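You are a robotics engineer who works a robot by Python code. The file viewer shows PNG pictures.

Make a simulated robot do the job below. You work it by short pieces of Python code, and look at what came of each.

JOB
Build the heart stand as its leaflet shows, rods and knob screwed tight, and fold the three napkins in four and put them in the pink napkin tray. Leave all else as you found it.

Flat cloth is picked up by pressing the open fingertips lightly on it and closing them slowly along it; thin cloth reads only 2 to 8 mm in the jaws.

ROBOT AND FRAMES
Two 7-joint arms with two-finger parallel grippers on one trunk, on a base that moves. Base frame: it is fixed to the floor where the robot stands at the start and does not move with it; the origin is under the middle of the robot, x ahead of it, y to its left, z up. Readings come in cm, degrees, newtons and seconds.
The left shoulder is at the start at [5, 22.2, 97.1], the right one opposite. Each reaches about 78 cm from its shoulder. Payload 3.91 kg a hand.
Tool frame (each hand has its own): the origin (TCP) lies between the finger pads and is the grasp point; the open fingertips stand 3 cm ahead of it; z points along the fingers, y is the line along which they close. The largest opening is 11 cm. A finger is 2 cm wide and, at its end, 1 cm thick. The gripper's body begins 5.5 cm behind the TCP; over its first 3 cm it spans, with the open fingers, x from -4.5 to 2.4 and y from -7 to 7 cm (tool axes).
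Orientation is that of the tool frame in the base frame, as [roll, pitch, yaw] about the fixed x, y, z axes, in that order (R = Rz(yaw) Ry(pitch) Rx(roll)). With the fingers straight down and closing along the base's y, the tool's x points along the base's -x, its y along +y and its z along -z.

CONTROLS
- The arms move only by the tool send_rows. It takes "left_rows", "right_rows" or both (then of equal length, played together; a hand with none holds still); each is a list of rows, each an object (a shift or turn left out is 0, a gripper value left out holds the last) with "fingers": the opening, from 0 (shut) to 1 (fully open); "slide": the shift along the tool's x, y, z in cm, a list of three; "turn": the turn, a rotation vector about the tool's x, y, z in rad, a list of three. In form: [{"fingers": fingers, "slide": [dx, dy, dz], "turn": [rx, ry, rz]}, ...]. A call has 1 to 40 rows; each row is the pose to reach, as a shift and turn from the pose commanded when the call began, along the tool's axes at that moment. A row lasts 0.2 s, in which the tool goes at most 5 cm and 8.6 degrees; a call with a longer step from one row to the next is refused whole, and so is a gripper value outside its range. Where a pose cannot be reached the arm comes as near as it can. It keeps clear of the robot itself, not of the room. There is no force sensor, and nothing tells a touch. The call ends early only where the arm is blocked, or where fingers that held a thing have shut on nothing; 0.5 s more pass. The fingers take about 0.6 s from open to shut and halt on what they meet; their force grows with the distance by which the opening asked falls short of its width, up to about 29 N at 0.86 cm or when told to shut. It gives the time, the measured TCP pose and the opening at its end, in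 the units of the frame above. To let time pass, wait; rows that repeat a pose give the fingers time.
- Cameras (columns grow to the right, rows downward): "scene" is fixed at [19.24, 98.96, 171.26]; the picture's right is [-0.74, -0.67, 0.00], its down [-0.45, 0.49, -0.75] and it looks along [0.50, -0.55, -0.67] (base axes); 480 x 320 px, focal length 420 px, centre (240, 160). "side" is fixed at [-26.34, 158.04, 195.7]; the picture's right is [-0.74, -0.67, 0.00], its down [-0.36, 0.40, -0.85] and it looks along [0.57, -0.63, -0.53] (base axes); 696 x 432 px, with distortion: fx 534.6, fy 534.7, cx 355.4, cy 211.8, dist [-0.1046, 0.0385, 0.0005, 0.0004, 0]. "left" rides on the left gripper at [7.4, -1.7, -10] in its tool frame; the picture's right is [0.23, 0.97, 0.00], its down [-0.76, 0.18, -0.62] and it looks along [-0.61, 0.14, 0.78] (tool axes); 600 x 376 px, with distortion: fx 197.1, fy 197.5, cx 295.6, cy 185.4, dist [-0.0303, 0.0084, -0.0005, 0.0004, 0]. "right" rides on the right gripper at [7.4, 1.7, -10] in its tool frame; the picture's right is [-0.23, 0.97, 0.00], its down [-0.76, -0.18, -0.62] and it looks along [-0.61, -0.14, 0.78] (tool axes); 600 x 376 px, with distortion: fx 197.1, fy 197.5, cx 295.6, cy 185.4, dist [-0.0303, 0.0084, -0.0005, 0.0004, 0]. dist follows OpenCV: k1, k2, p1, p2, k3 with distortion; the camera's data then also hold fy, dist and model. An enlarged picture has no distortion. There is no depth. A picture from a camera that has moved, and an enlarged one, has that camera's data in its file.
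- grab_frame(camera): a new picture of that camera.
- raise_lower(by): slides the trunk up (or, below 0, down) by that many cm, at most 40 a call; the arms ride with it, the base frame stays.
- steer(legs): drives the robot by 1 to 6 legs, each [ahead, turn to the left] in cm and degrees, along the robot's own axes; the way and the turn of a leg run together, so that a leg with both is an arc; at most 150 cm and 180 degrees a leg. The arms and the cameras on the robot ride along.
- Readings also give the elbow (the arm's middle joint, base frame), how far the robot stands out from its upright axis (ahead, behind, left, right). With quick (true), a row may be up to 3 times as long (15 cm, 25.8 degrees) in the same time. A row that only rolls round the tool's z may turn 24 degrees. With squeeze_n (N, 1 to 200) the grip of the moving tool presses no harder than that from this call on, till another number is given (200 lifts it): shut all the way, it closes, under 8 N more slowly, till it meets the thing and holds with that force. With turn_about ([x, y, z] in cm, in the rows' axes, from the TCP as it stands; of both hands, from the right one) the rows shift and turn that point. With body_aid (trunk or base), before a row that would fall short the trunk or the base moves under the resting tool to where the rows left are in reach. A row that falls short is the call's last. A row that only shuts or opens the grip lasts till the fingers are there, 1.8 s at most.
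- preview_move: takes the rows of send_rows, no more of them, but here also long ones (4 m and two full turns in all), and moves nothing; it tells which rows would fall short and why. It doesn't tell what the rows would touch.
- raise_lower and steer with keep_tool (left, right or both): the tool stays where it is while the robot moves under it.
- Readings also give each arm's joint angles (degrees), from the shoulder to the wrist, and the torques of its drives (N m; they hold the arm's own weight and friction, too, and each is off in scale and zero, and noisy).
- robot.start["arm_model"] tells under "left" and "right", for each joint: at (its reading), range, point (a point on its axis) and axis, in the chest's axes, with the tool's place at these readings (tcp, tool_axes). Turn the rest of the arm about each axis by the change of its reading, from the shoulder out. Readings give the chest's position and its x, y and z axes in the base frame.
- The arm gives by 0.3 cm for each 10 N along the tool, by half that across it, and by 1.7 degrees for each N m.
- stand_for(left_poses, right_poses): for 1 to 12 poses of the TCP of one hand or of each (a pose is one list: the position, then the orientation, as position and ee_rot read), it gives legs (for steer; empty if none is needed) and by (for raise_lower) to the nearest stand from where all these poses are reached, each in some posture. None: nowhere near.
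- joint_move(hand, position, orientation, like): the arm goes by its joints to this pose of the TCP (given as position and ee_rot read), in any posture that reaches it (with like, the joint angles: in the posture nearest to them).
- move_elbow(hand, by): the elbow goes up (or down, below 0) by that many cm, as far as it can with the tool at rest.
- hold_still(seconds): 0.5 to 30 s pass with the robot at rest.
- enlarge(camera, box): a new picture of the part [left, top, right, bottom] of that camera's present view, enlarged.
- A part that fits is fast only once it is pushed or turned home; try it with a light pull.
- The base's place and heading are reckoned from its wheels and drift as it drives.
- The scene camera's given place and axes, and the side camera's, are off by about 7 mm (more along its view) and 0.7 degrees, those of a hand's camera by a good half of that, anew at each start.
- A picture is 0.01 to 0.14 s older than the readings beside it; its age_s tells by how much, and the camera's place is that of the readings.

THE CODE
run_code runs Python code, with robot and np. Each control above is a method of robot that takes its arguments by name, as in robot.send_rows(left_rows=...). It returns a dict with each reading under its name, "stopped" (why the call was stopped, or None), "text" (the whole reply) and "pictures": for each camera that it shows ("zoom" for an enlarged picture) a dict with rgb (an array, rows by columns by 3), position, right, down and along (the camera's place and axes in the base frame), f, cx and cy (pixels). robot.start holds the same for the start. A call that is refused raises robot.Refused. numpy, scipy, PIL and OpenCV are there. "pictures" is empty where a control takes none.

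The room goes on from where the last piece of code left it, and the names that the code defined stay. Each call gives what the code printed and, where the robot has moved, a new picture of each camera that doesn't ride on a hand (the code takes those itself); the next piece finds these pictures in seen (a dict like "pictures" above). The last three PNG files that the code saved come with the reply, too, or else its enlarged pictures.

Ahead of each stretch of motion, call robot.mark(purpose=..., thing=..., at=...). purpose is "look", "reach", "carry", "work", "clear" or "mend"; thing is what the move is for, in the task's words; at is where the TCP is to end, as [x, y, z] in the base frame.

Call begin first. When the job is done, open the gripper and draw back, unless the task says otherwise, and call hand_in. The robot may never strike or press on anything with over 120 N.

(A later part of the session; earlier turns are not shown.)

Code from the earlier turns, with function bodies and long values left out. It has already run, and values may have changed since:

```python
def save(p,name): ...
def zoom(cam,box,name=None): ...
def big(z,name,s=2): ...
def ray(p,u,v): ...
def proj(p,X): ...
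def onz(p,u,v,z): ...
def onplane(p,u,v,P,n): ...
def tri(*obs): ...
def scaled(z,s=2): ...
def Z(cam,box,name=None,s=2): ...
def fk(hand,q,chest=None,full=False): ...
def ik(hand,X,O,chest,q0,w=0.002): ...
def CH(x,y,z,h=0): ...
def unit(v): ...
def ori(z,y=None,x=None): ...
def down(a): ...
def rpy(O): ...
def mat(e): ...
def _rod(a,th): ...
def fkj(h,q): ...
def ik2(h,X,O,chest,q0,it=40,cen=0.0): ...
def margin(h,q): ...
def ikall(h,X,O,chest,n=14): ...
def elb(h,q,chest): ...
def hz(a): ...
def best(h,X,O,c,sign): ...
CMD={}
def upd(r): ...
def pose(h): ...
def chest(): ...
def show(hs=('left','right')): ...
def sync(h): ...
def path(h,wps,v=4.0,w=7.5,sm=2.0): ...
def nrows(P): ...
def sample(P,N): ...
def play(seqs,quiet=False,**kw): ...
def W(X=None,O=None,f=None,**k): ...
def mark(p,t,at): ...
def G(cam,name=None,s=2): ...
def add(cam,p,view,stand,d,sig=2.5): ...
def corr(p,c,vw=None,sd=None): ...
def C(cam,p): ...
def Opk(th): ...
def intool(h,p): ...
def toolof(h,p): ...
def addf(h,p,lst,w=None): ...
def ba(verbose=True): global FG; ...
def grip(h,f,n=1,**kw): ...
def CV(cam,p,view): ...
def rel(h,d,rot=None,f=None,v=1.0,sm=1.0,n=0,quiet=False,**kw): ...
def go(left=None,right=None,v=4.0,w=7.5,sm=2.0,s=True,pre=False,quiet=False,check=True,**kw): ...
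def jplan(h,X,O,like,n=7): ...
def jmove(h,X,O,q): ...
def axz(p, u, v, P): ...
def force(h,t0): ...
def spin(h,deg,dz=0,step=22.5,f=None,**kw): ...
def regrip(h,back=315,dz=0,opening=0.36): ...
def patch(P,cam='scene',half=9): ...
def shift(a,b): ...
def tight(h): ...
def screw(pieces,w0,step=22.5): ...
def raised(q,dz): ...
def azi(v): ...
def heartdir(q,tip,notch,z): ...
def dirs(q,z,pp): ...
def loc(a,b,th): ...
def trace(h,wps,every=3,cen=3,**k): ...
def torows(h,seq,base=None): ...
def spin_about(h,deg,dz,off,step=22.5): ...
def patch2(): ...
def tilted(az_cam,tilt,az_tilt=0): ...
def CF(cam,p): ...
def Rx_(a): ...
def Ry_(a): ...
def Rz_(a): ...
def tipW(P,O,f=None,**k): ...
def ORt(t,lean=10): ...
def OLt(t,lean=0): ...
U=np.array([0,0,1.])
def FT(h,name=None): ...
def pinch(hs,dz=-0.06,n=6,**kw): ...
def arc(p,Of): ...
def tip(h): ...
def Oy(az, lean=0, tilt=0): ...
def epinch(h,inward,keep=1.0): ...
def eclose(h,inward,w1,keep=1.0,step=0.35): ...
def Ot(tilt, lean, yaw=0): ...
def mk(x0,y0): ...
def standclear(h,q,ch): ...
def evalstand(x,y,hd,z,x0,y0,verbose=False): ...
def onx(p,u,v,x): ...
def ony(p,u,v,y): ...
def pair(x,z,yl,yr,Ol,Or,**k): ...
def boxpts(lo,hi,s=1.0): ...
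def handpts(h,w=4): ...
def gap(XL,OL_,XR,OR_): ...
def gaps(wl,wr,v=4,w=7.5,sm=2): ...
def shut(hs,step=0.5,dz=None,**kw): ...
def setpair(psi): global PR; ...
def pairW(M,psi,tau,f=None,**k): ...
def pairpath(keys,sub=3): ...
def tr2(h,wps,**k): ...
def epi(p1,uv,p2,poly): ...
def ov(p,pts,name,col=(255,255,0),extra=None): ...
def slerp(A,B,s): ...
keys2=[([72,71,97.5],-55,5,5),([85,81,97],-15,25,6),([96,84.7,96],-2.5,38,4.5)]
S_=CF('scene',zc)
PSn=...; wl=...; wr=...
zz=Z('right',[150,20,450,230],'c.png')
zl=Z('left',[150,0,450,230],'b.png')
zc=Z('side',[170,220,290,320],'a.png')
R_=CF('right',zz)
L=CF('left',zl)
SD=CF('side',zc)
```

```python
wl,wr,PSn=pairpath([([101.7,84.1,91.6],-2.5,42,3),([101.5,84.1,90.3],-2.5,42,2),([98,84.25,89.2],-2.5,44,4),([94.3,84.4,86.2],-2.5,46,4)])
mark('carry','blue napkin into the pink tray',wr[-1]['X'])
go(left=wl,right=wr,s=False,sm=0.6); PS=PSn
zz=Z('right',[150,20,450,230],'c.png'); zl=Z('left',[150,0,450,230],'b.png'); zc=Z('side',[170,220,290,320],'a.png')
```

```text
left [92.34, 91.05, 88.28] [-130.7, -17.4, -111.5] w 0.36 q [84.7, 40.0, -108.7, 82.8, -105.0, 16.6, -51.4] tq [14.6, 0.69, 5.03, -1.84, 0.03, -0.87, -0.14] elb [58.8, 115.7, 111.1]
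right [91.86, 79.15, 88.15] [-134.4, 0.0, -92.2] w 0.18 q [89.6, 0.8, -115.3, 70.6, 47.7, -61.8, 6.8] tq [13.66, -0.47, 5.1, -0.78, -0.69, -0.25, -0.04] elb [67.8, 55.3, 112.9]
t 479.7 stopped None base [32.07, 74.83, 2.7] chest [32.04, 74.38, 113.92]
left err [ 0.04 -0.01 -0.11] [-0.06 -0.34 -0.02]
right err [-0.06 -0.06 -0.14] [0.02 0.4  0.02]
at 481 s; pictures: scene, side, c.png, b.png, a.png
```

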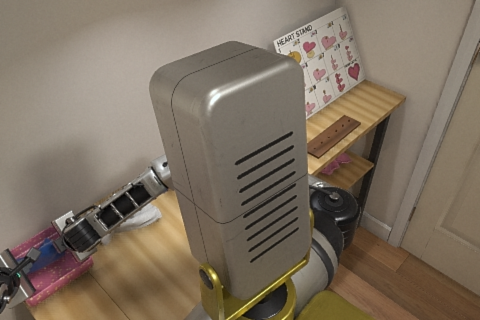

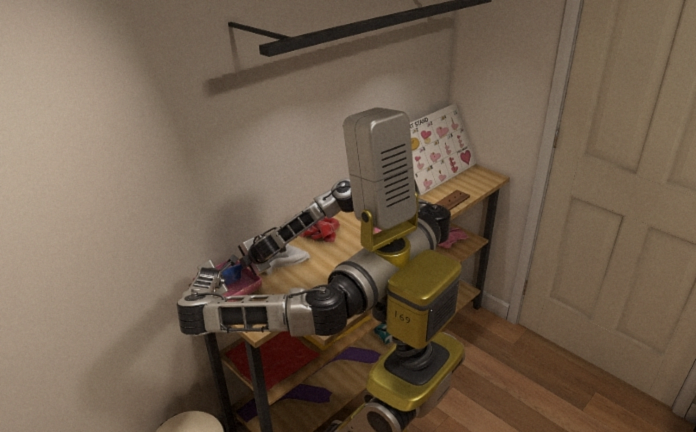

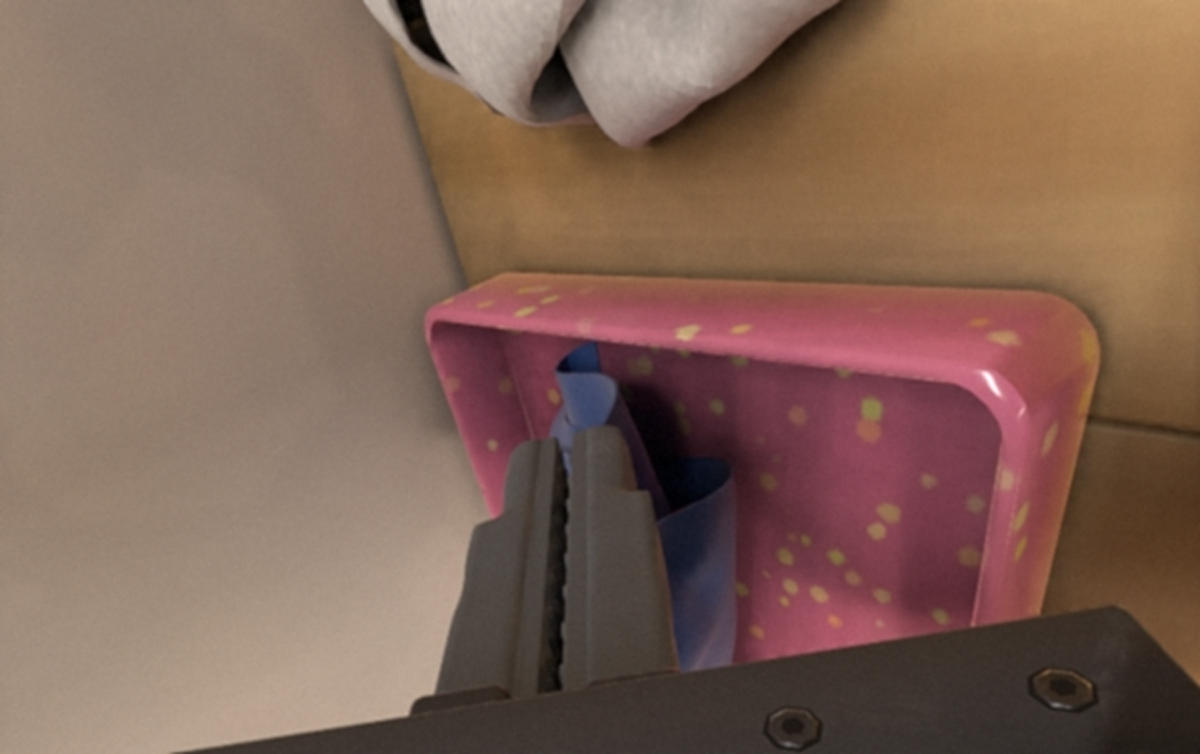

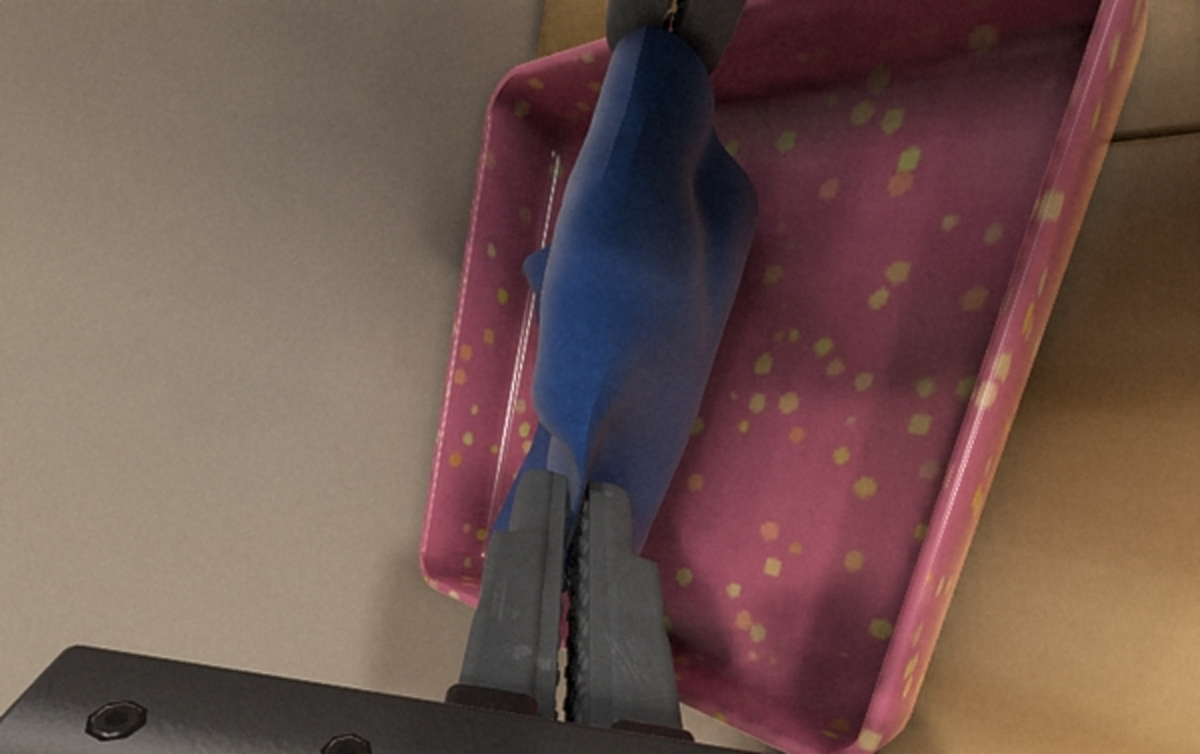

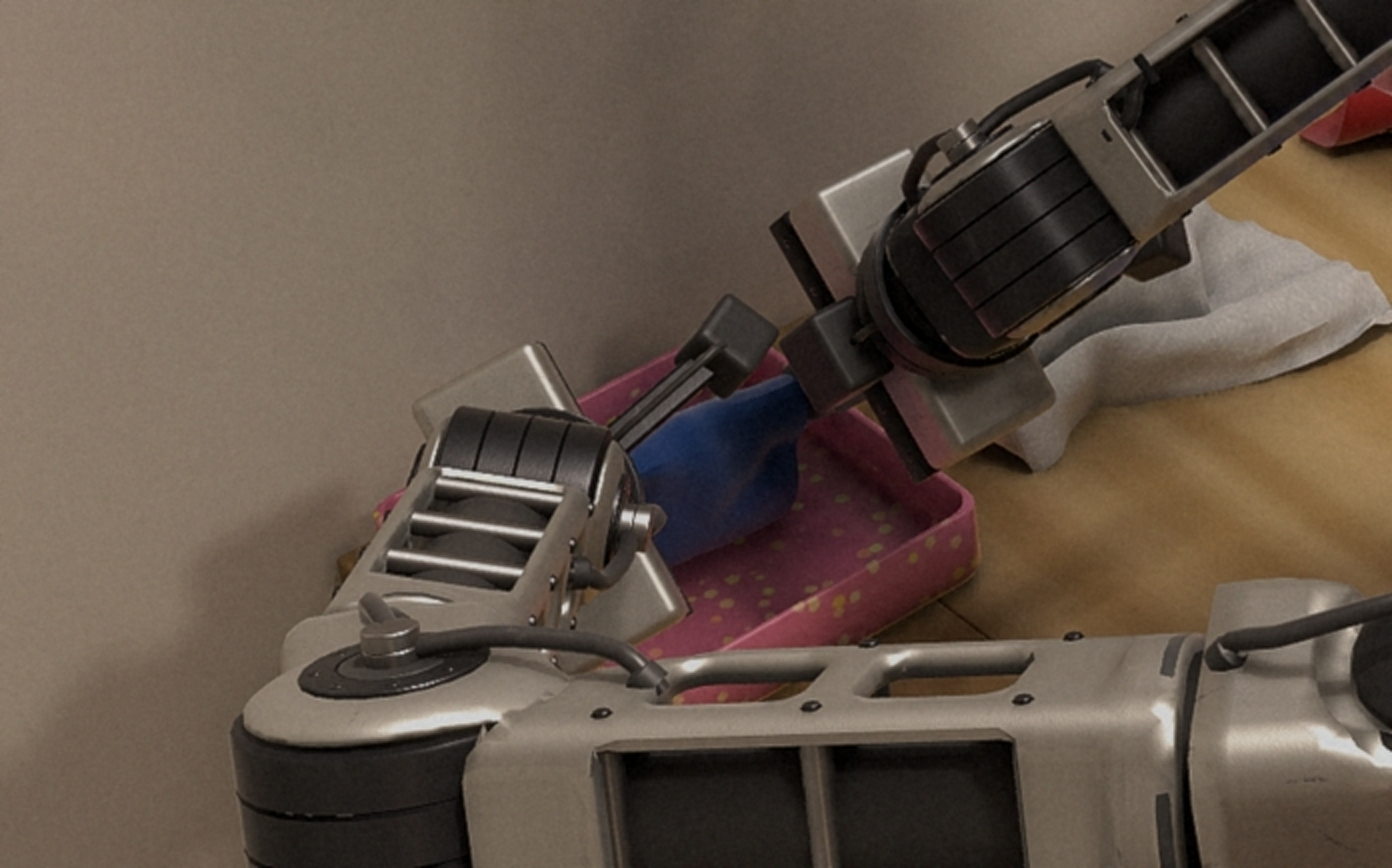

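```python
wl,wr,PSn=pairpath([([92,84.5,84.4],-2.5,46,3),([90.3,84.6,82.4],-2.5,46,3)])
trace('left',wl,every=1,sm=0.6); CMD['left']=(lambda w_:(w_['X'],w_['O']))(pairW(PS[:3],PS[3],PS[4])['left'])
go(left=wl,right=wr,s=False,sm=0.6); PS=PSn
zz=Z('right',[150,20,450,230],'c.png'); zl=Z('left',[150,0,450,230],'b.png'); zc=Z('side',[170,220,290,320],'a.png')
```

```text
1 [91.82 91.08 87.97] [  84.   41. -108.   84. -107.   17.  -50.] 0.0 [ 59. 116. 111.]
2 [91.08 91.12 87.44] [  82.   42. -107.   86. -111.   18.  -47.] 0.0 [ 58. 116. 110.]
3 [90.36 91.15 86.87] [  81.   43. -105.   87. -115.   18.  -45.] 0.0 [ 58. 117. 110.]
4 [89.73 91.18 86.28] [  79.   44. -104.   88. -118.   19.  -43.] 0.0 [ 57. 117. 109.]
5 [89.2  91.21 85.65] [  77.   44. -102.   89. -121.   19.  -42.] 0.0 [ 57. 117. 108.]
6 [88.66 91.24 85.02] [  75.   45. -101.   90. -124.   19.  -40.] 0.0 [ 56. 118. 108.]
7 [88.3  91.26 84.59] [  74.   45. -100.   90. -125.   19.  -40.] 0.0 [ 56. 118. 107.]
left [88.5, 91.26, 84.66] [-130.5, -17.3, -111.6] w 0.36 q [75.5, 44.9, -102.8, 90.0, -127.1, 17.6, -36.6] tq [10.81, 1.9, 3.63, 0.42, -0.01, -0.2, -0.07] elb [56.5, 117.5, 107.89]
right [87.95, 79.35, 84.46] [-134.3, 0.0, -92.2] w 0.18 q [86.9, 0.7, -118.5, 77.3, 42.0, -64.8, 16.2] tq [11.42, -2.11, 5.04, -0.62, -0.18, -0.14, -0.12] elb [67.7, 55.3, 111.39]
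t 482.9 stopped None base [32.07, 74.83, 2.7] chest [32.03, 74.38, 113.94]
left err [ 0.2  -0.    0.07] [-0.04 -0.55 -0.06]
right err [ 0.03 -0.06 -0.03] [0.02 0.3  0.02]
at 483 s; pictures: scene, side, c.png, b.png, a.png
```

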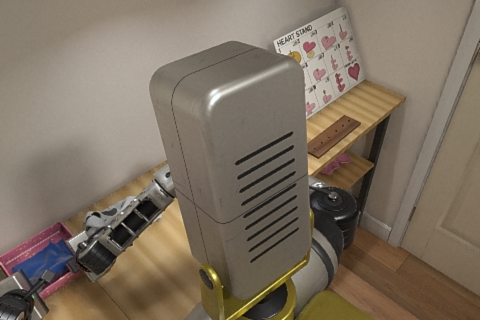

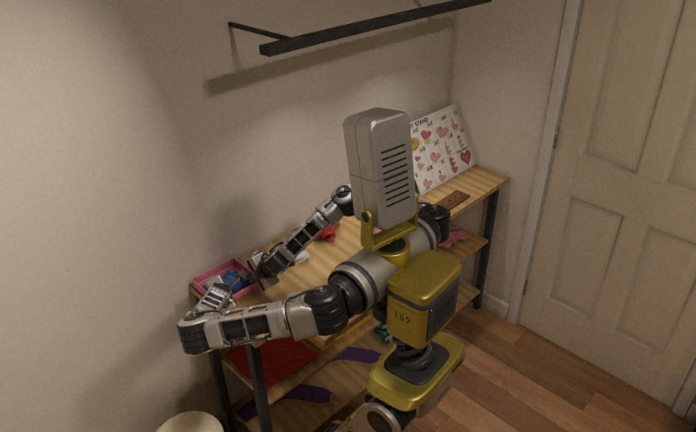

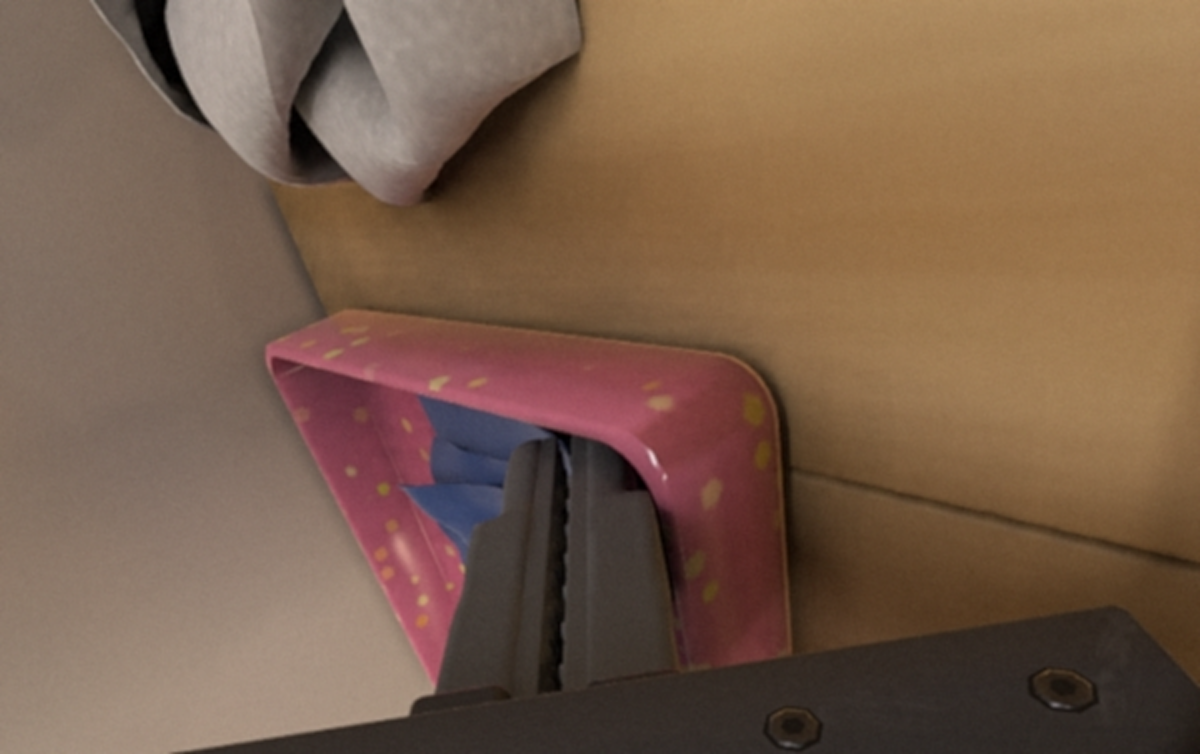

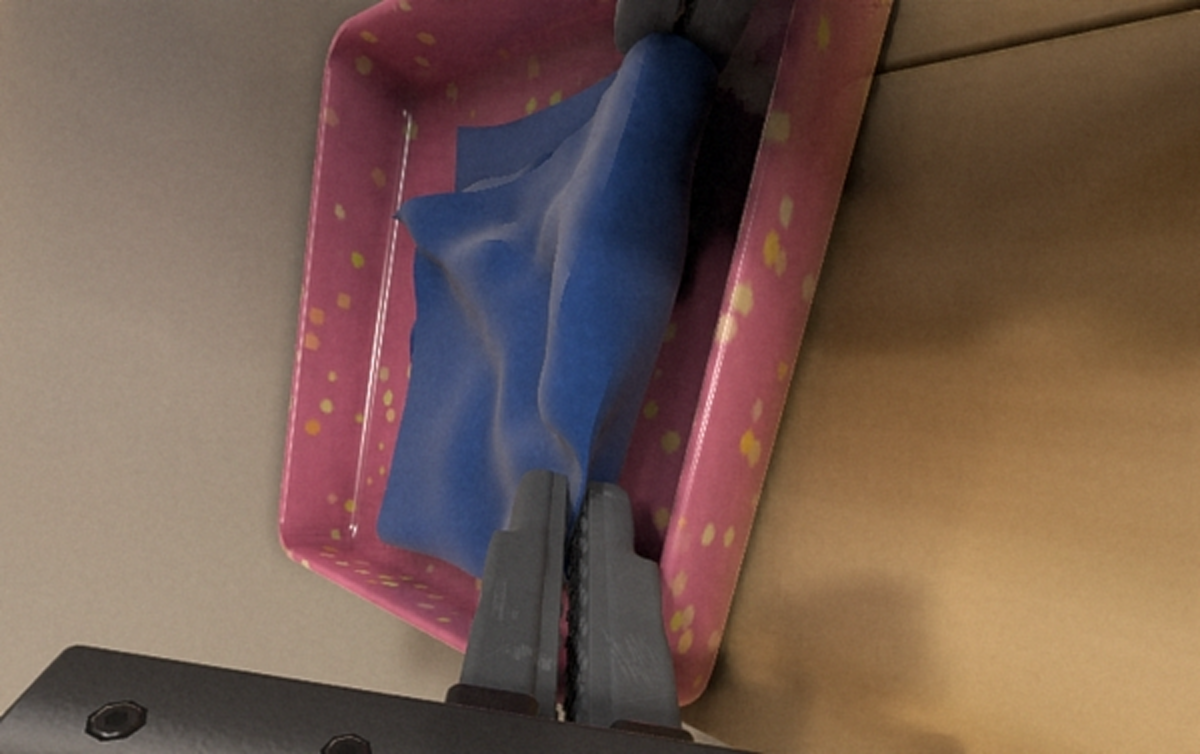

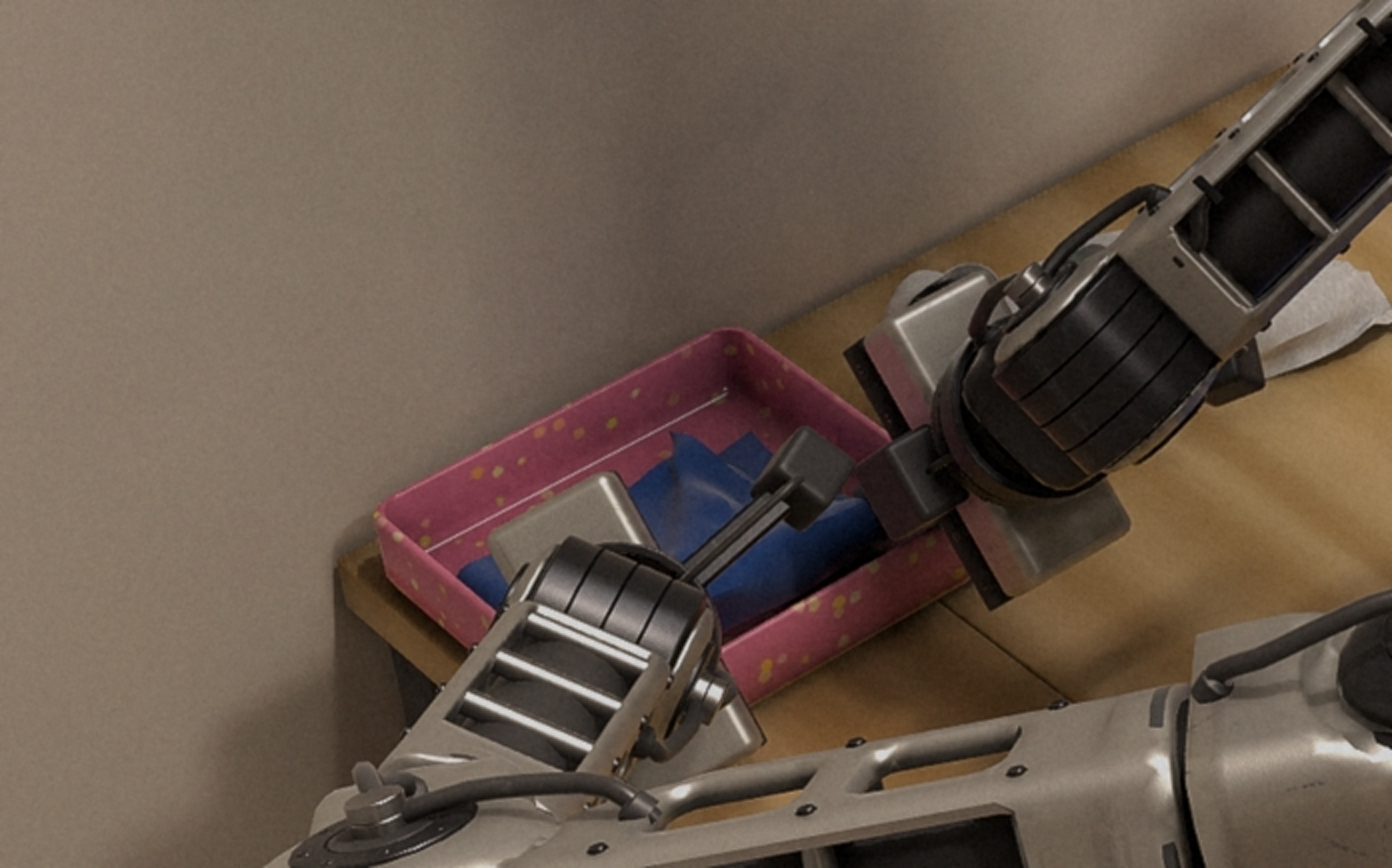

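```python
def letgo(fw=0.6,op=1.6,back=5.5):
    out={}
    for h in ('left','right'):
        X,O=CMD[h]; yv=O[:,1]*np.sign(O[0,1]); X1=X+[fw,0,0]+yv*(op/2-0.15)
        out[h]=[W(X+[fw,0,0],O,0,n=2),W(X1,O,op/11,n=3),W(X1+0.02*U,O,op/11,n=1),W(X1-back*O[:,2],O,op/11,n=5)]
    return out
o=letgo(); 
for h in o:
    w_=o[h][-1]; o[h].append(W(w_['X']+[0,0,3.5],w_['O'],2.4/11,n=2))
mark('clear','blue napkin',o['right'][-1]['X'])
go(left=o['left'],right=o['right'],s=False,sm=0.3)
zz=Z('right',[150,20,450,230],'c.png'); zl=Z('left',[150,0,450,230],'b.png'); zc=Z('side',[180,245,280,315],'a.png')
```

```text
left [85.89, 93.74, 91.85] [-130.8, -17.3, -111.4] w 2.37 q [88.7, 54.5, -107.5, 102.9, -117.1, 22.6, -40.5] tq [11.79, 0.61, 5.32, -1.52, -0.25, -0.95, -0.07] elb [53.5, 120.9, 112.7]
right [84.97, 79.48, 92.21] [-134.2, 0.0, -92.4] w 2.37 q [96.9, 4.1, -113.7, 90.8, 48.7, -73.5, 16.5] tq [11.31, -0.95, 5.84, -0.97, -0.64, -0.19, 0.01] elb [67.8, 53.6, 116.5]
t 486.2 stopped None base [32.07, 74.83, 2.7] chest [32.05, 74.39, 113.77]
left err [ 0.01 -0.03 -0.15] [ 0.07 -0.29  0.05]
right err [-0.05 -0.07 -0.07] [ 0.01  0.2  -0.18]
at 486 s; pictures: scene, side, c.png, b.png, a.png
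```

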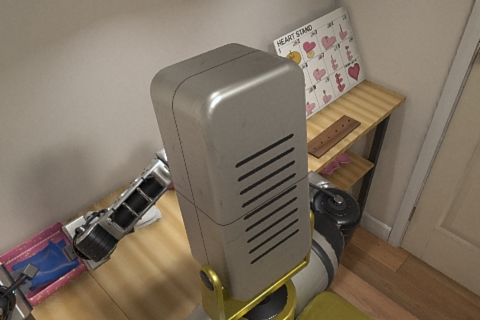

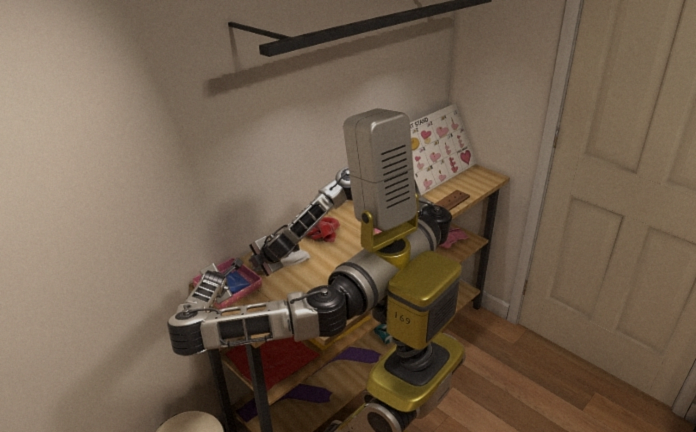

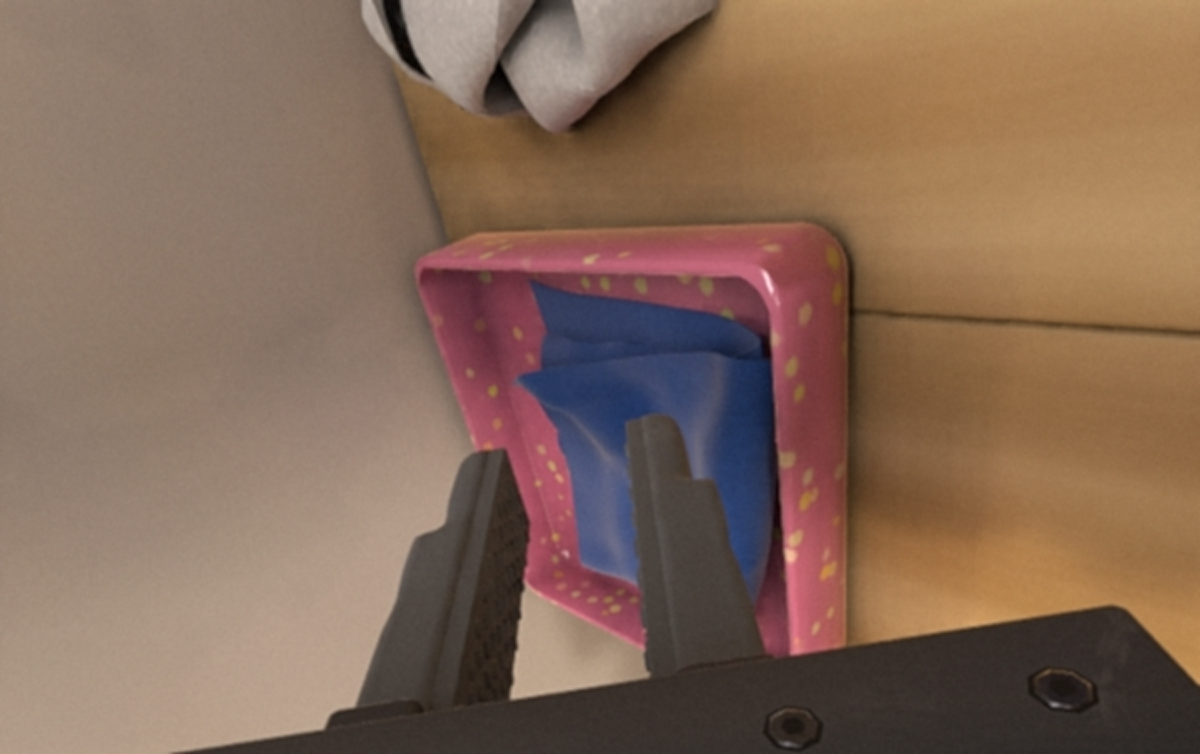

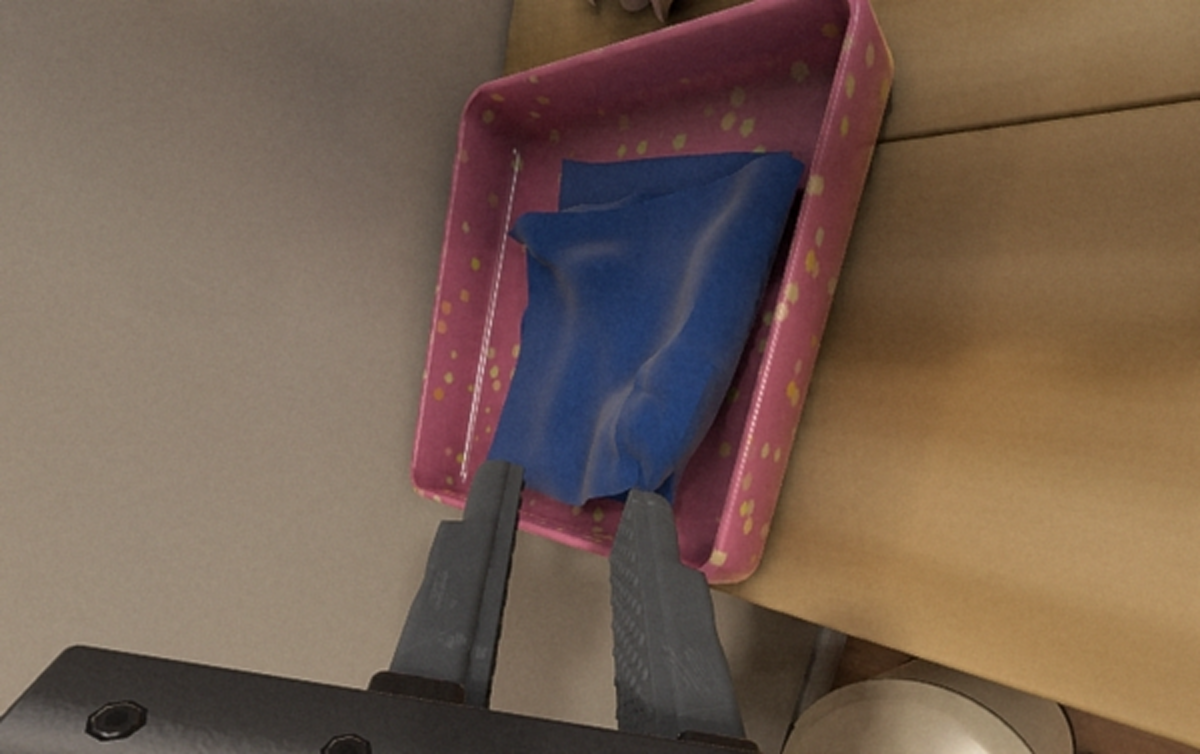

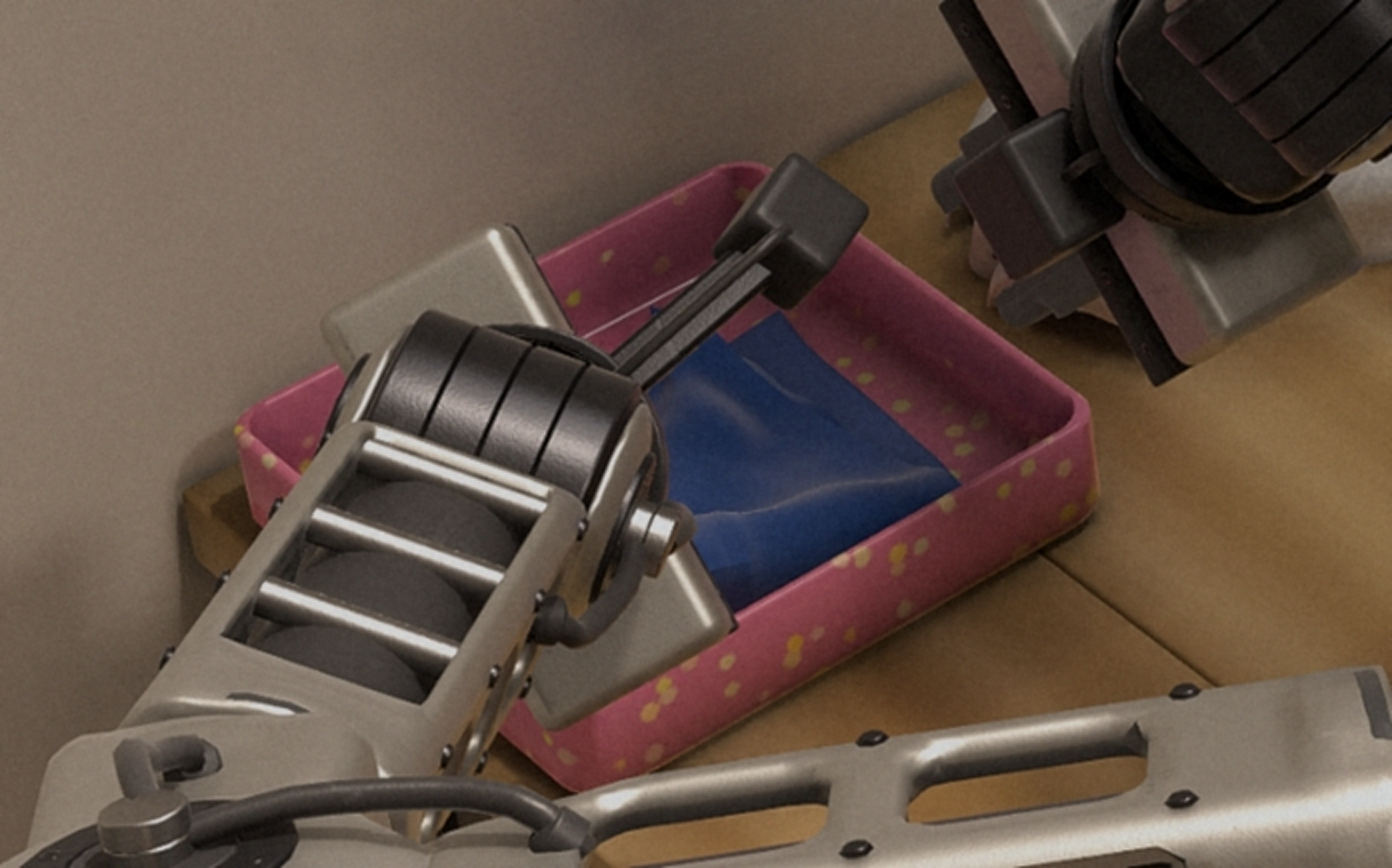

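```python
z1=Z('left',[255,30,365,165],'a.png'); z2=Z('right',[265,80,355,175],'b.png'); R_=CF('right',zz); L=CF('left',zl)
print('inner-left',tri((R_,530,281),(L,563,160)),'top',tri((R_,517,378),(L,509,233)))
for uv in [(490,460),(580,504),(670,503),(803,163),(790,153),(530,262),(520,350)]: print(uv,onz(L,*uv,80.9).round(1))
for uv in [(545,335),(620,342),(542,365),(580,566)]: print(uv,onz(R_,*uv,80.9).round(1))
pw=G('right','c.png')
```

```text
inner-left (array([99.66, 78.45, 80.7 ]), array([0.04, 0.04])) top (array([100.57,  81.87,  82.18]), array([0.05, 0.05]))
(490, 460) [101.2  91.3  80.9]
(580, 504) [95.2 92.5 80.9]
(670, 503) [90.8 91.7 80.9]
(803, 163) [88.4 80.3 80.9]
(790, 153) [89.  80.  80.9]
(530, 262) [100.5  82.6  80.9]
(520, 350) [100.3  86.3  80.9]
(545, 335) [99.5 80.5 80.9]
(620, 342) [95.2 80.6 80.9]
(542, 365) [100.3  81.8  80.9]
(580, 566) [102.2  93.2  80.9]
at 486 s; pictures: a.png, b.png, c.png
```

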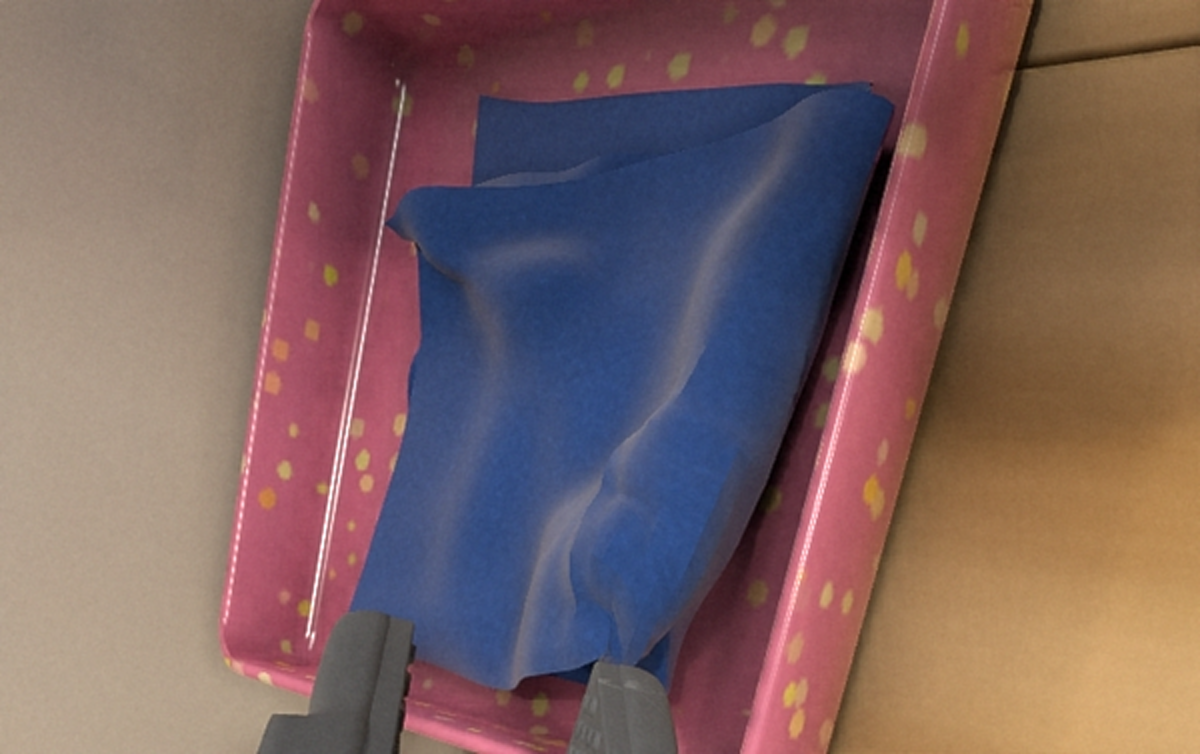

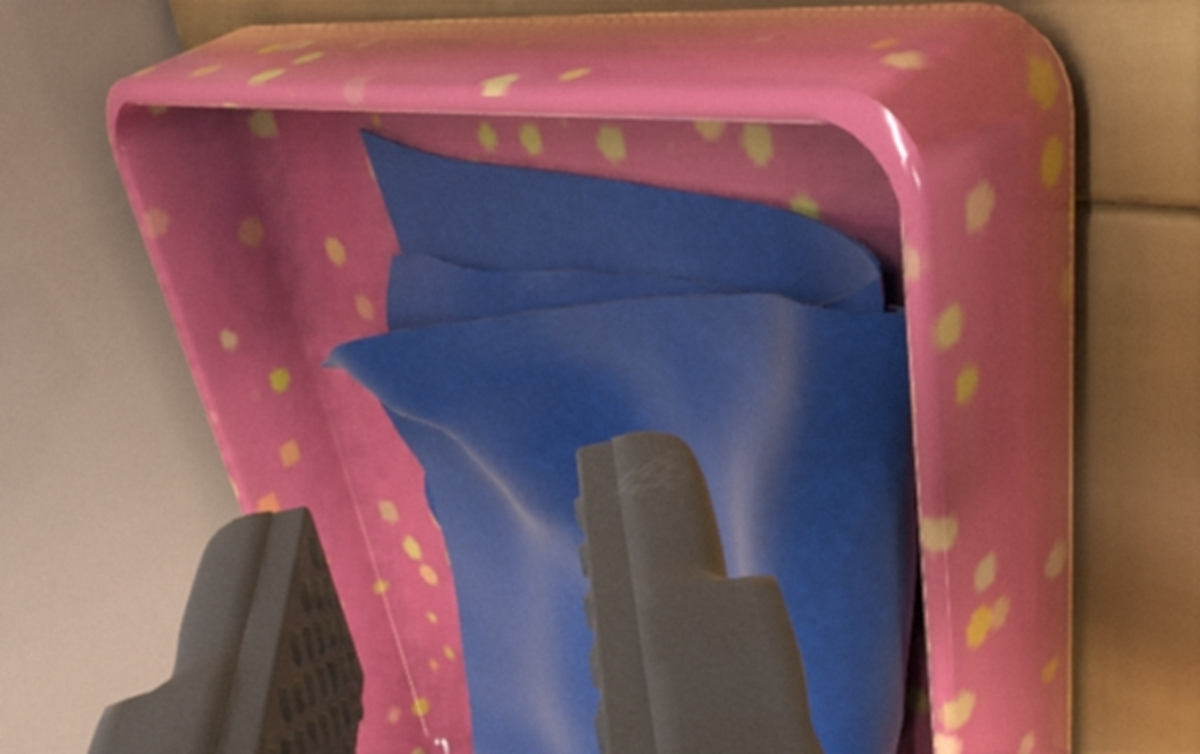

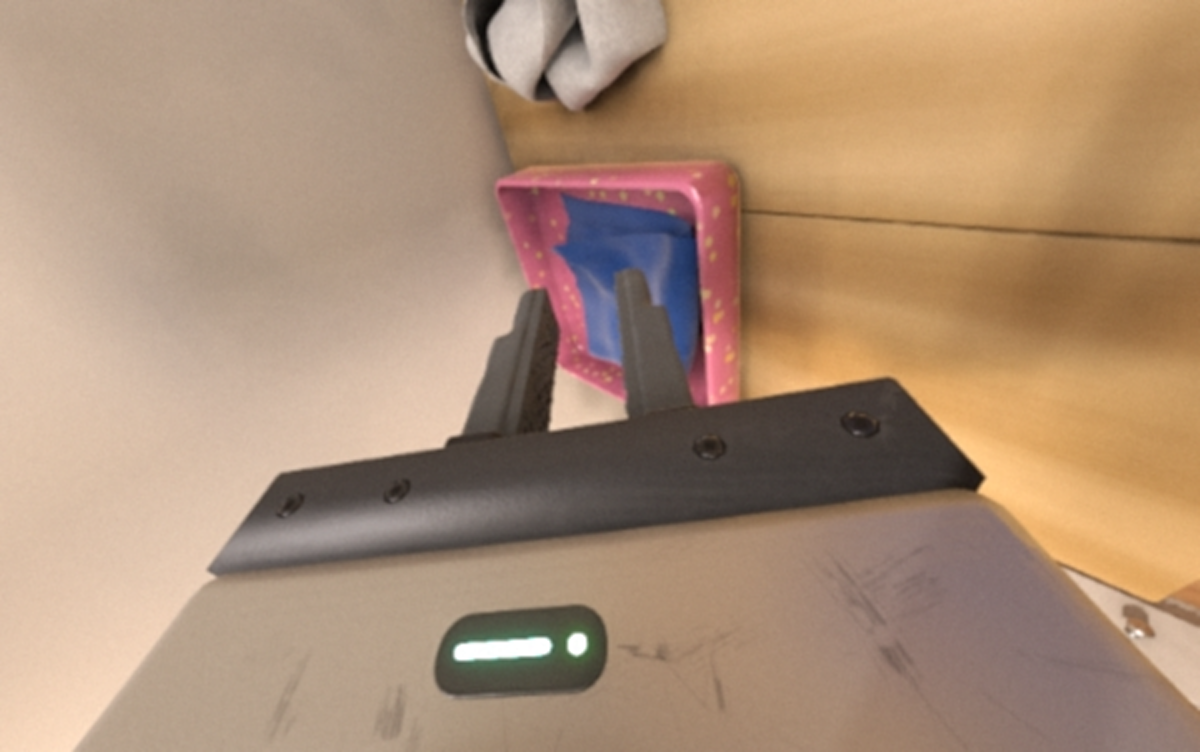

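```python
OA=Ot(10,0); wr=[tipW([86,68,92],Ot(28,0)),tipW([86.5,57,88],OA,2.6/11)]
OB=Ot(20,10); wl=[tipW([85,80,93],OB,3/11)]
go(left=wl,right=wr,pre=True); tr2('right',wr); gaps(wl,wr); trace('left',wl,every=2); trace('right',wr+[tipW([87.5,57,80],OA)],every=3)
```

```text
8 rows: every row is in reach
right stand clearance 10.4 end q [  96.   39. -107.   88.   87.  -71.  -37.] 0.0
gaps [np.float64(4.9), np.float64(5.8), np.float64(6.8), np.float64(7.5), np.float64(8.1), np.float64(8.5), np.float64(9.2), np.float64(9.5)]
1 [85.79 93.03 92.06] [  89.   53. -106.  103. -117.   26.  -39.] 0.0 [ 54. 121. 113.]
3 [85.14 88.53 93.4 ] [  92.   44. -104.  103. -114.   42.  -31.] 0.0 [ 58. 117. 114.]
5 [84.35 83.02 95.03] [  96.   31. -102.   97. -103.   58.  -25.] 0.0 [ 62. 112. 116.]
7 [83.99 80.52 95.78] [  97.   24. -100.   92.  -98.   65.  -24.] 0.0 [ 63. 109. 117.]
1 [84.93 78.42 92.44] [  97.    7. -113.   92.   50.  -73.   14.] 0.0 [ 68.  52. 117.]
4 [84.76 67.99 94.06] [ 101.   27. -109.   99.   69.  -69.   -8.] 0.0 [ 66.  42. 118.]
7 [86.01 57.96 90.05] [  96.   38. -108.   89.   85.  -69.  -34.] 0.0 [ 64.  37. 116.]
10 [86.98 57.   82.95] [  87.   35. -108.   80.   82.  -63.  -38.] 0.0 [ 64.  38. 112.]
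at 486 s; pictures: scene, side
```

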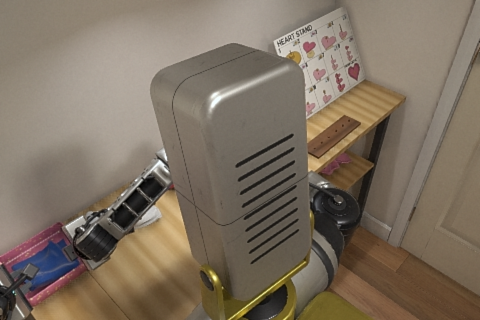

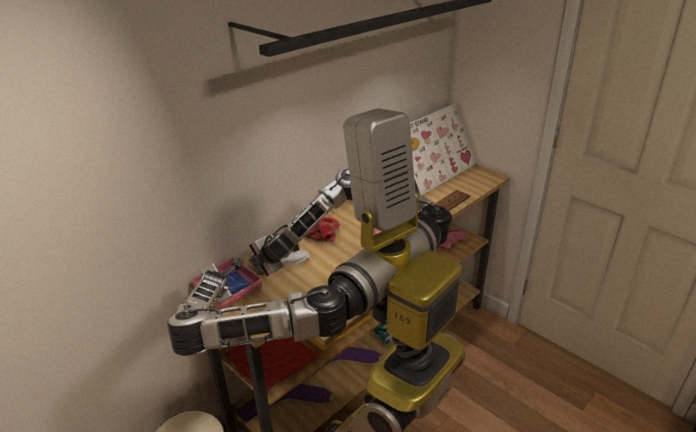

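```python
OB=Ot(15,5); wl=[tipW([87,84,92],Ot(28,15)),tipW([88,76.5,90],OB,3/11,n=5)]
gaps(wl,wr); mark('reach','white napkin, corner',[87,57,83])
go(left=wl,right=wr)
zr=Z('right',[130,40,400,230],'c.png'); zl=Z('left',[130,0,400,200],'b.png'); zc=Z('side',[230,220,330,300],'a.png')
```

```text
gaps [np.float64(4.2), np.float64(3.2), np.float64(2.1), np.float64(1.8), np.float64(2.4), np.float64(3.5), np.float64(4.4), np.float64(5.1), np.float64(5.2), np.float64(5.3)]
left [87.17, 76.82, 92.9] [-165.0, -5.0, -91.6] w 2.97 q [94.5, 9.8, -102.6, 71.3, -92.3, 68.0, -30.6] tq [14.93, 1.24, 4.54, -1.98, -0.28, -0.39, -0.05] elb [65.3, 101.5, 115.8]
right [85.97, 56.98, 90.91] [-169.8, 0.1, -89.9] w 2.67 q [98.7, 38.3, -110.9, 88.1, 89.1, -68.4, -36.9] tq [12.16, -2.04, 6.09, -0.92, -0.2, 0.1, 0.01] elb [63.3, 36.7, 116.9]
t 488.7 stopped None base [32.07, 74.83, 2.7] chest [32.04, 74.39, 113.88]
left err [-0.06  0.06  0.01] [-0.17  0.06 -0.31]
right err [-0.01 -0.02 -0.04] [ 0.1 -0.2  0.1]
at 489 s; pictures: scene, side, c.png, b.png, a.png
```

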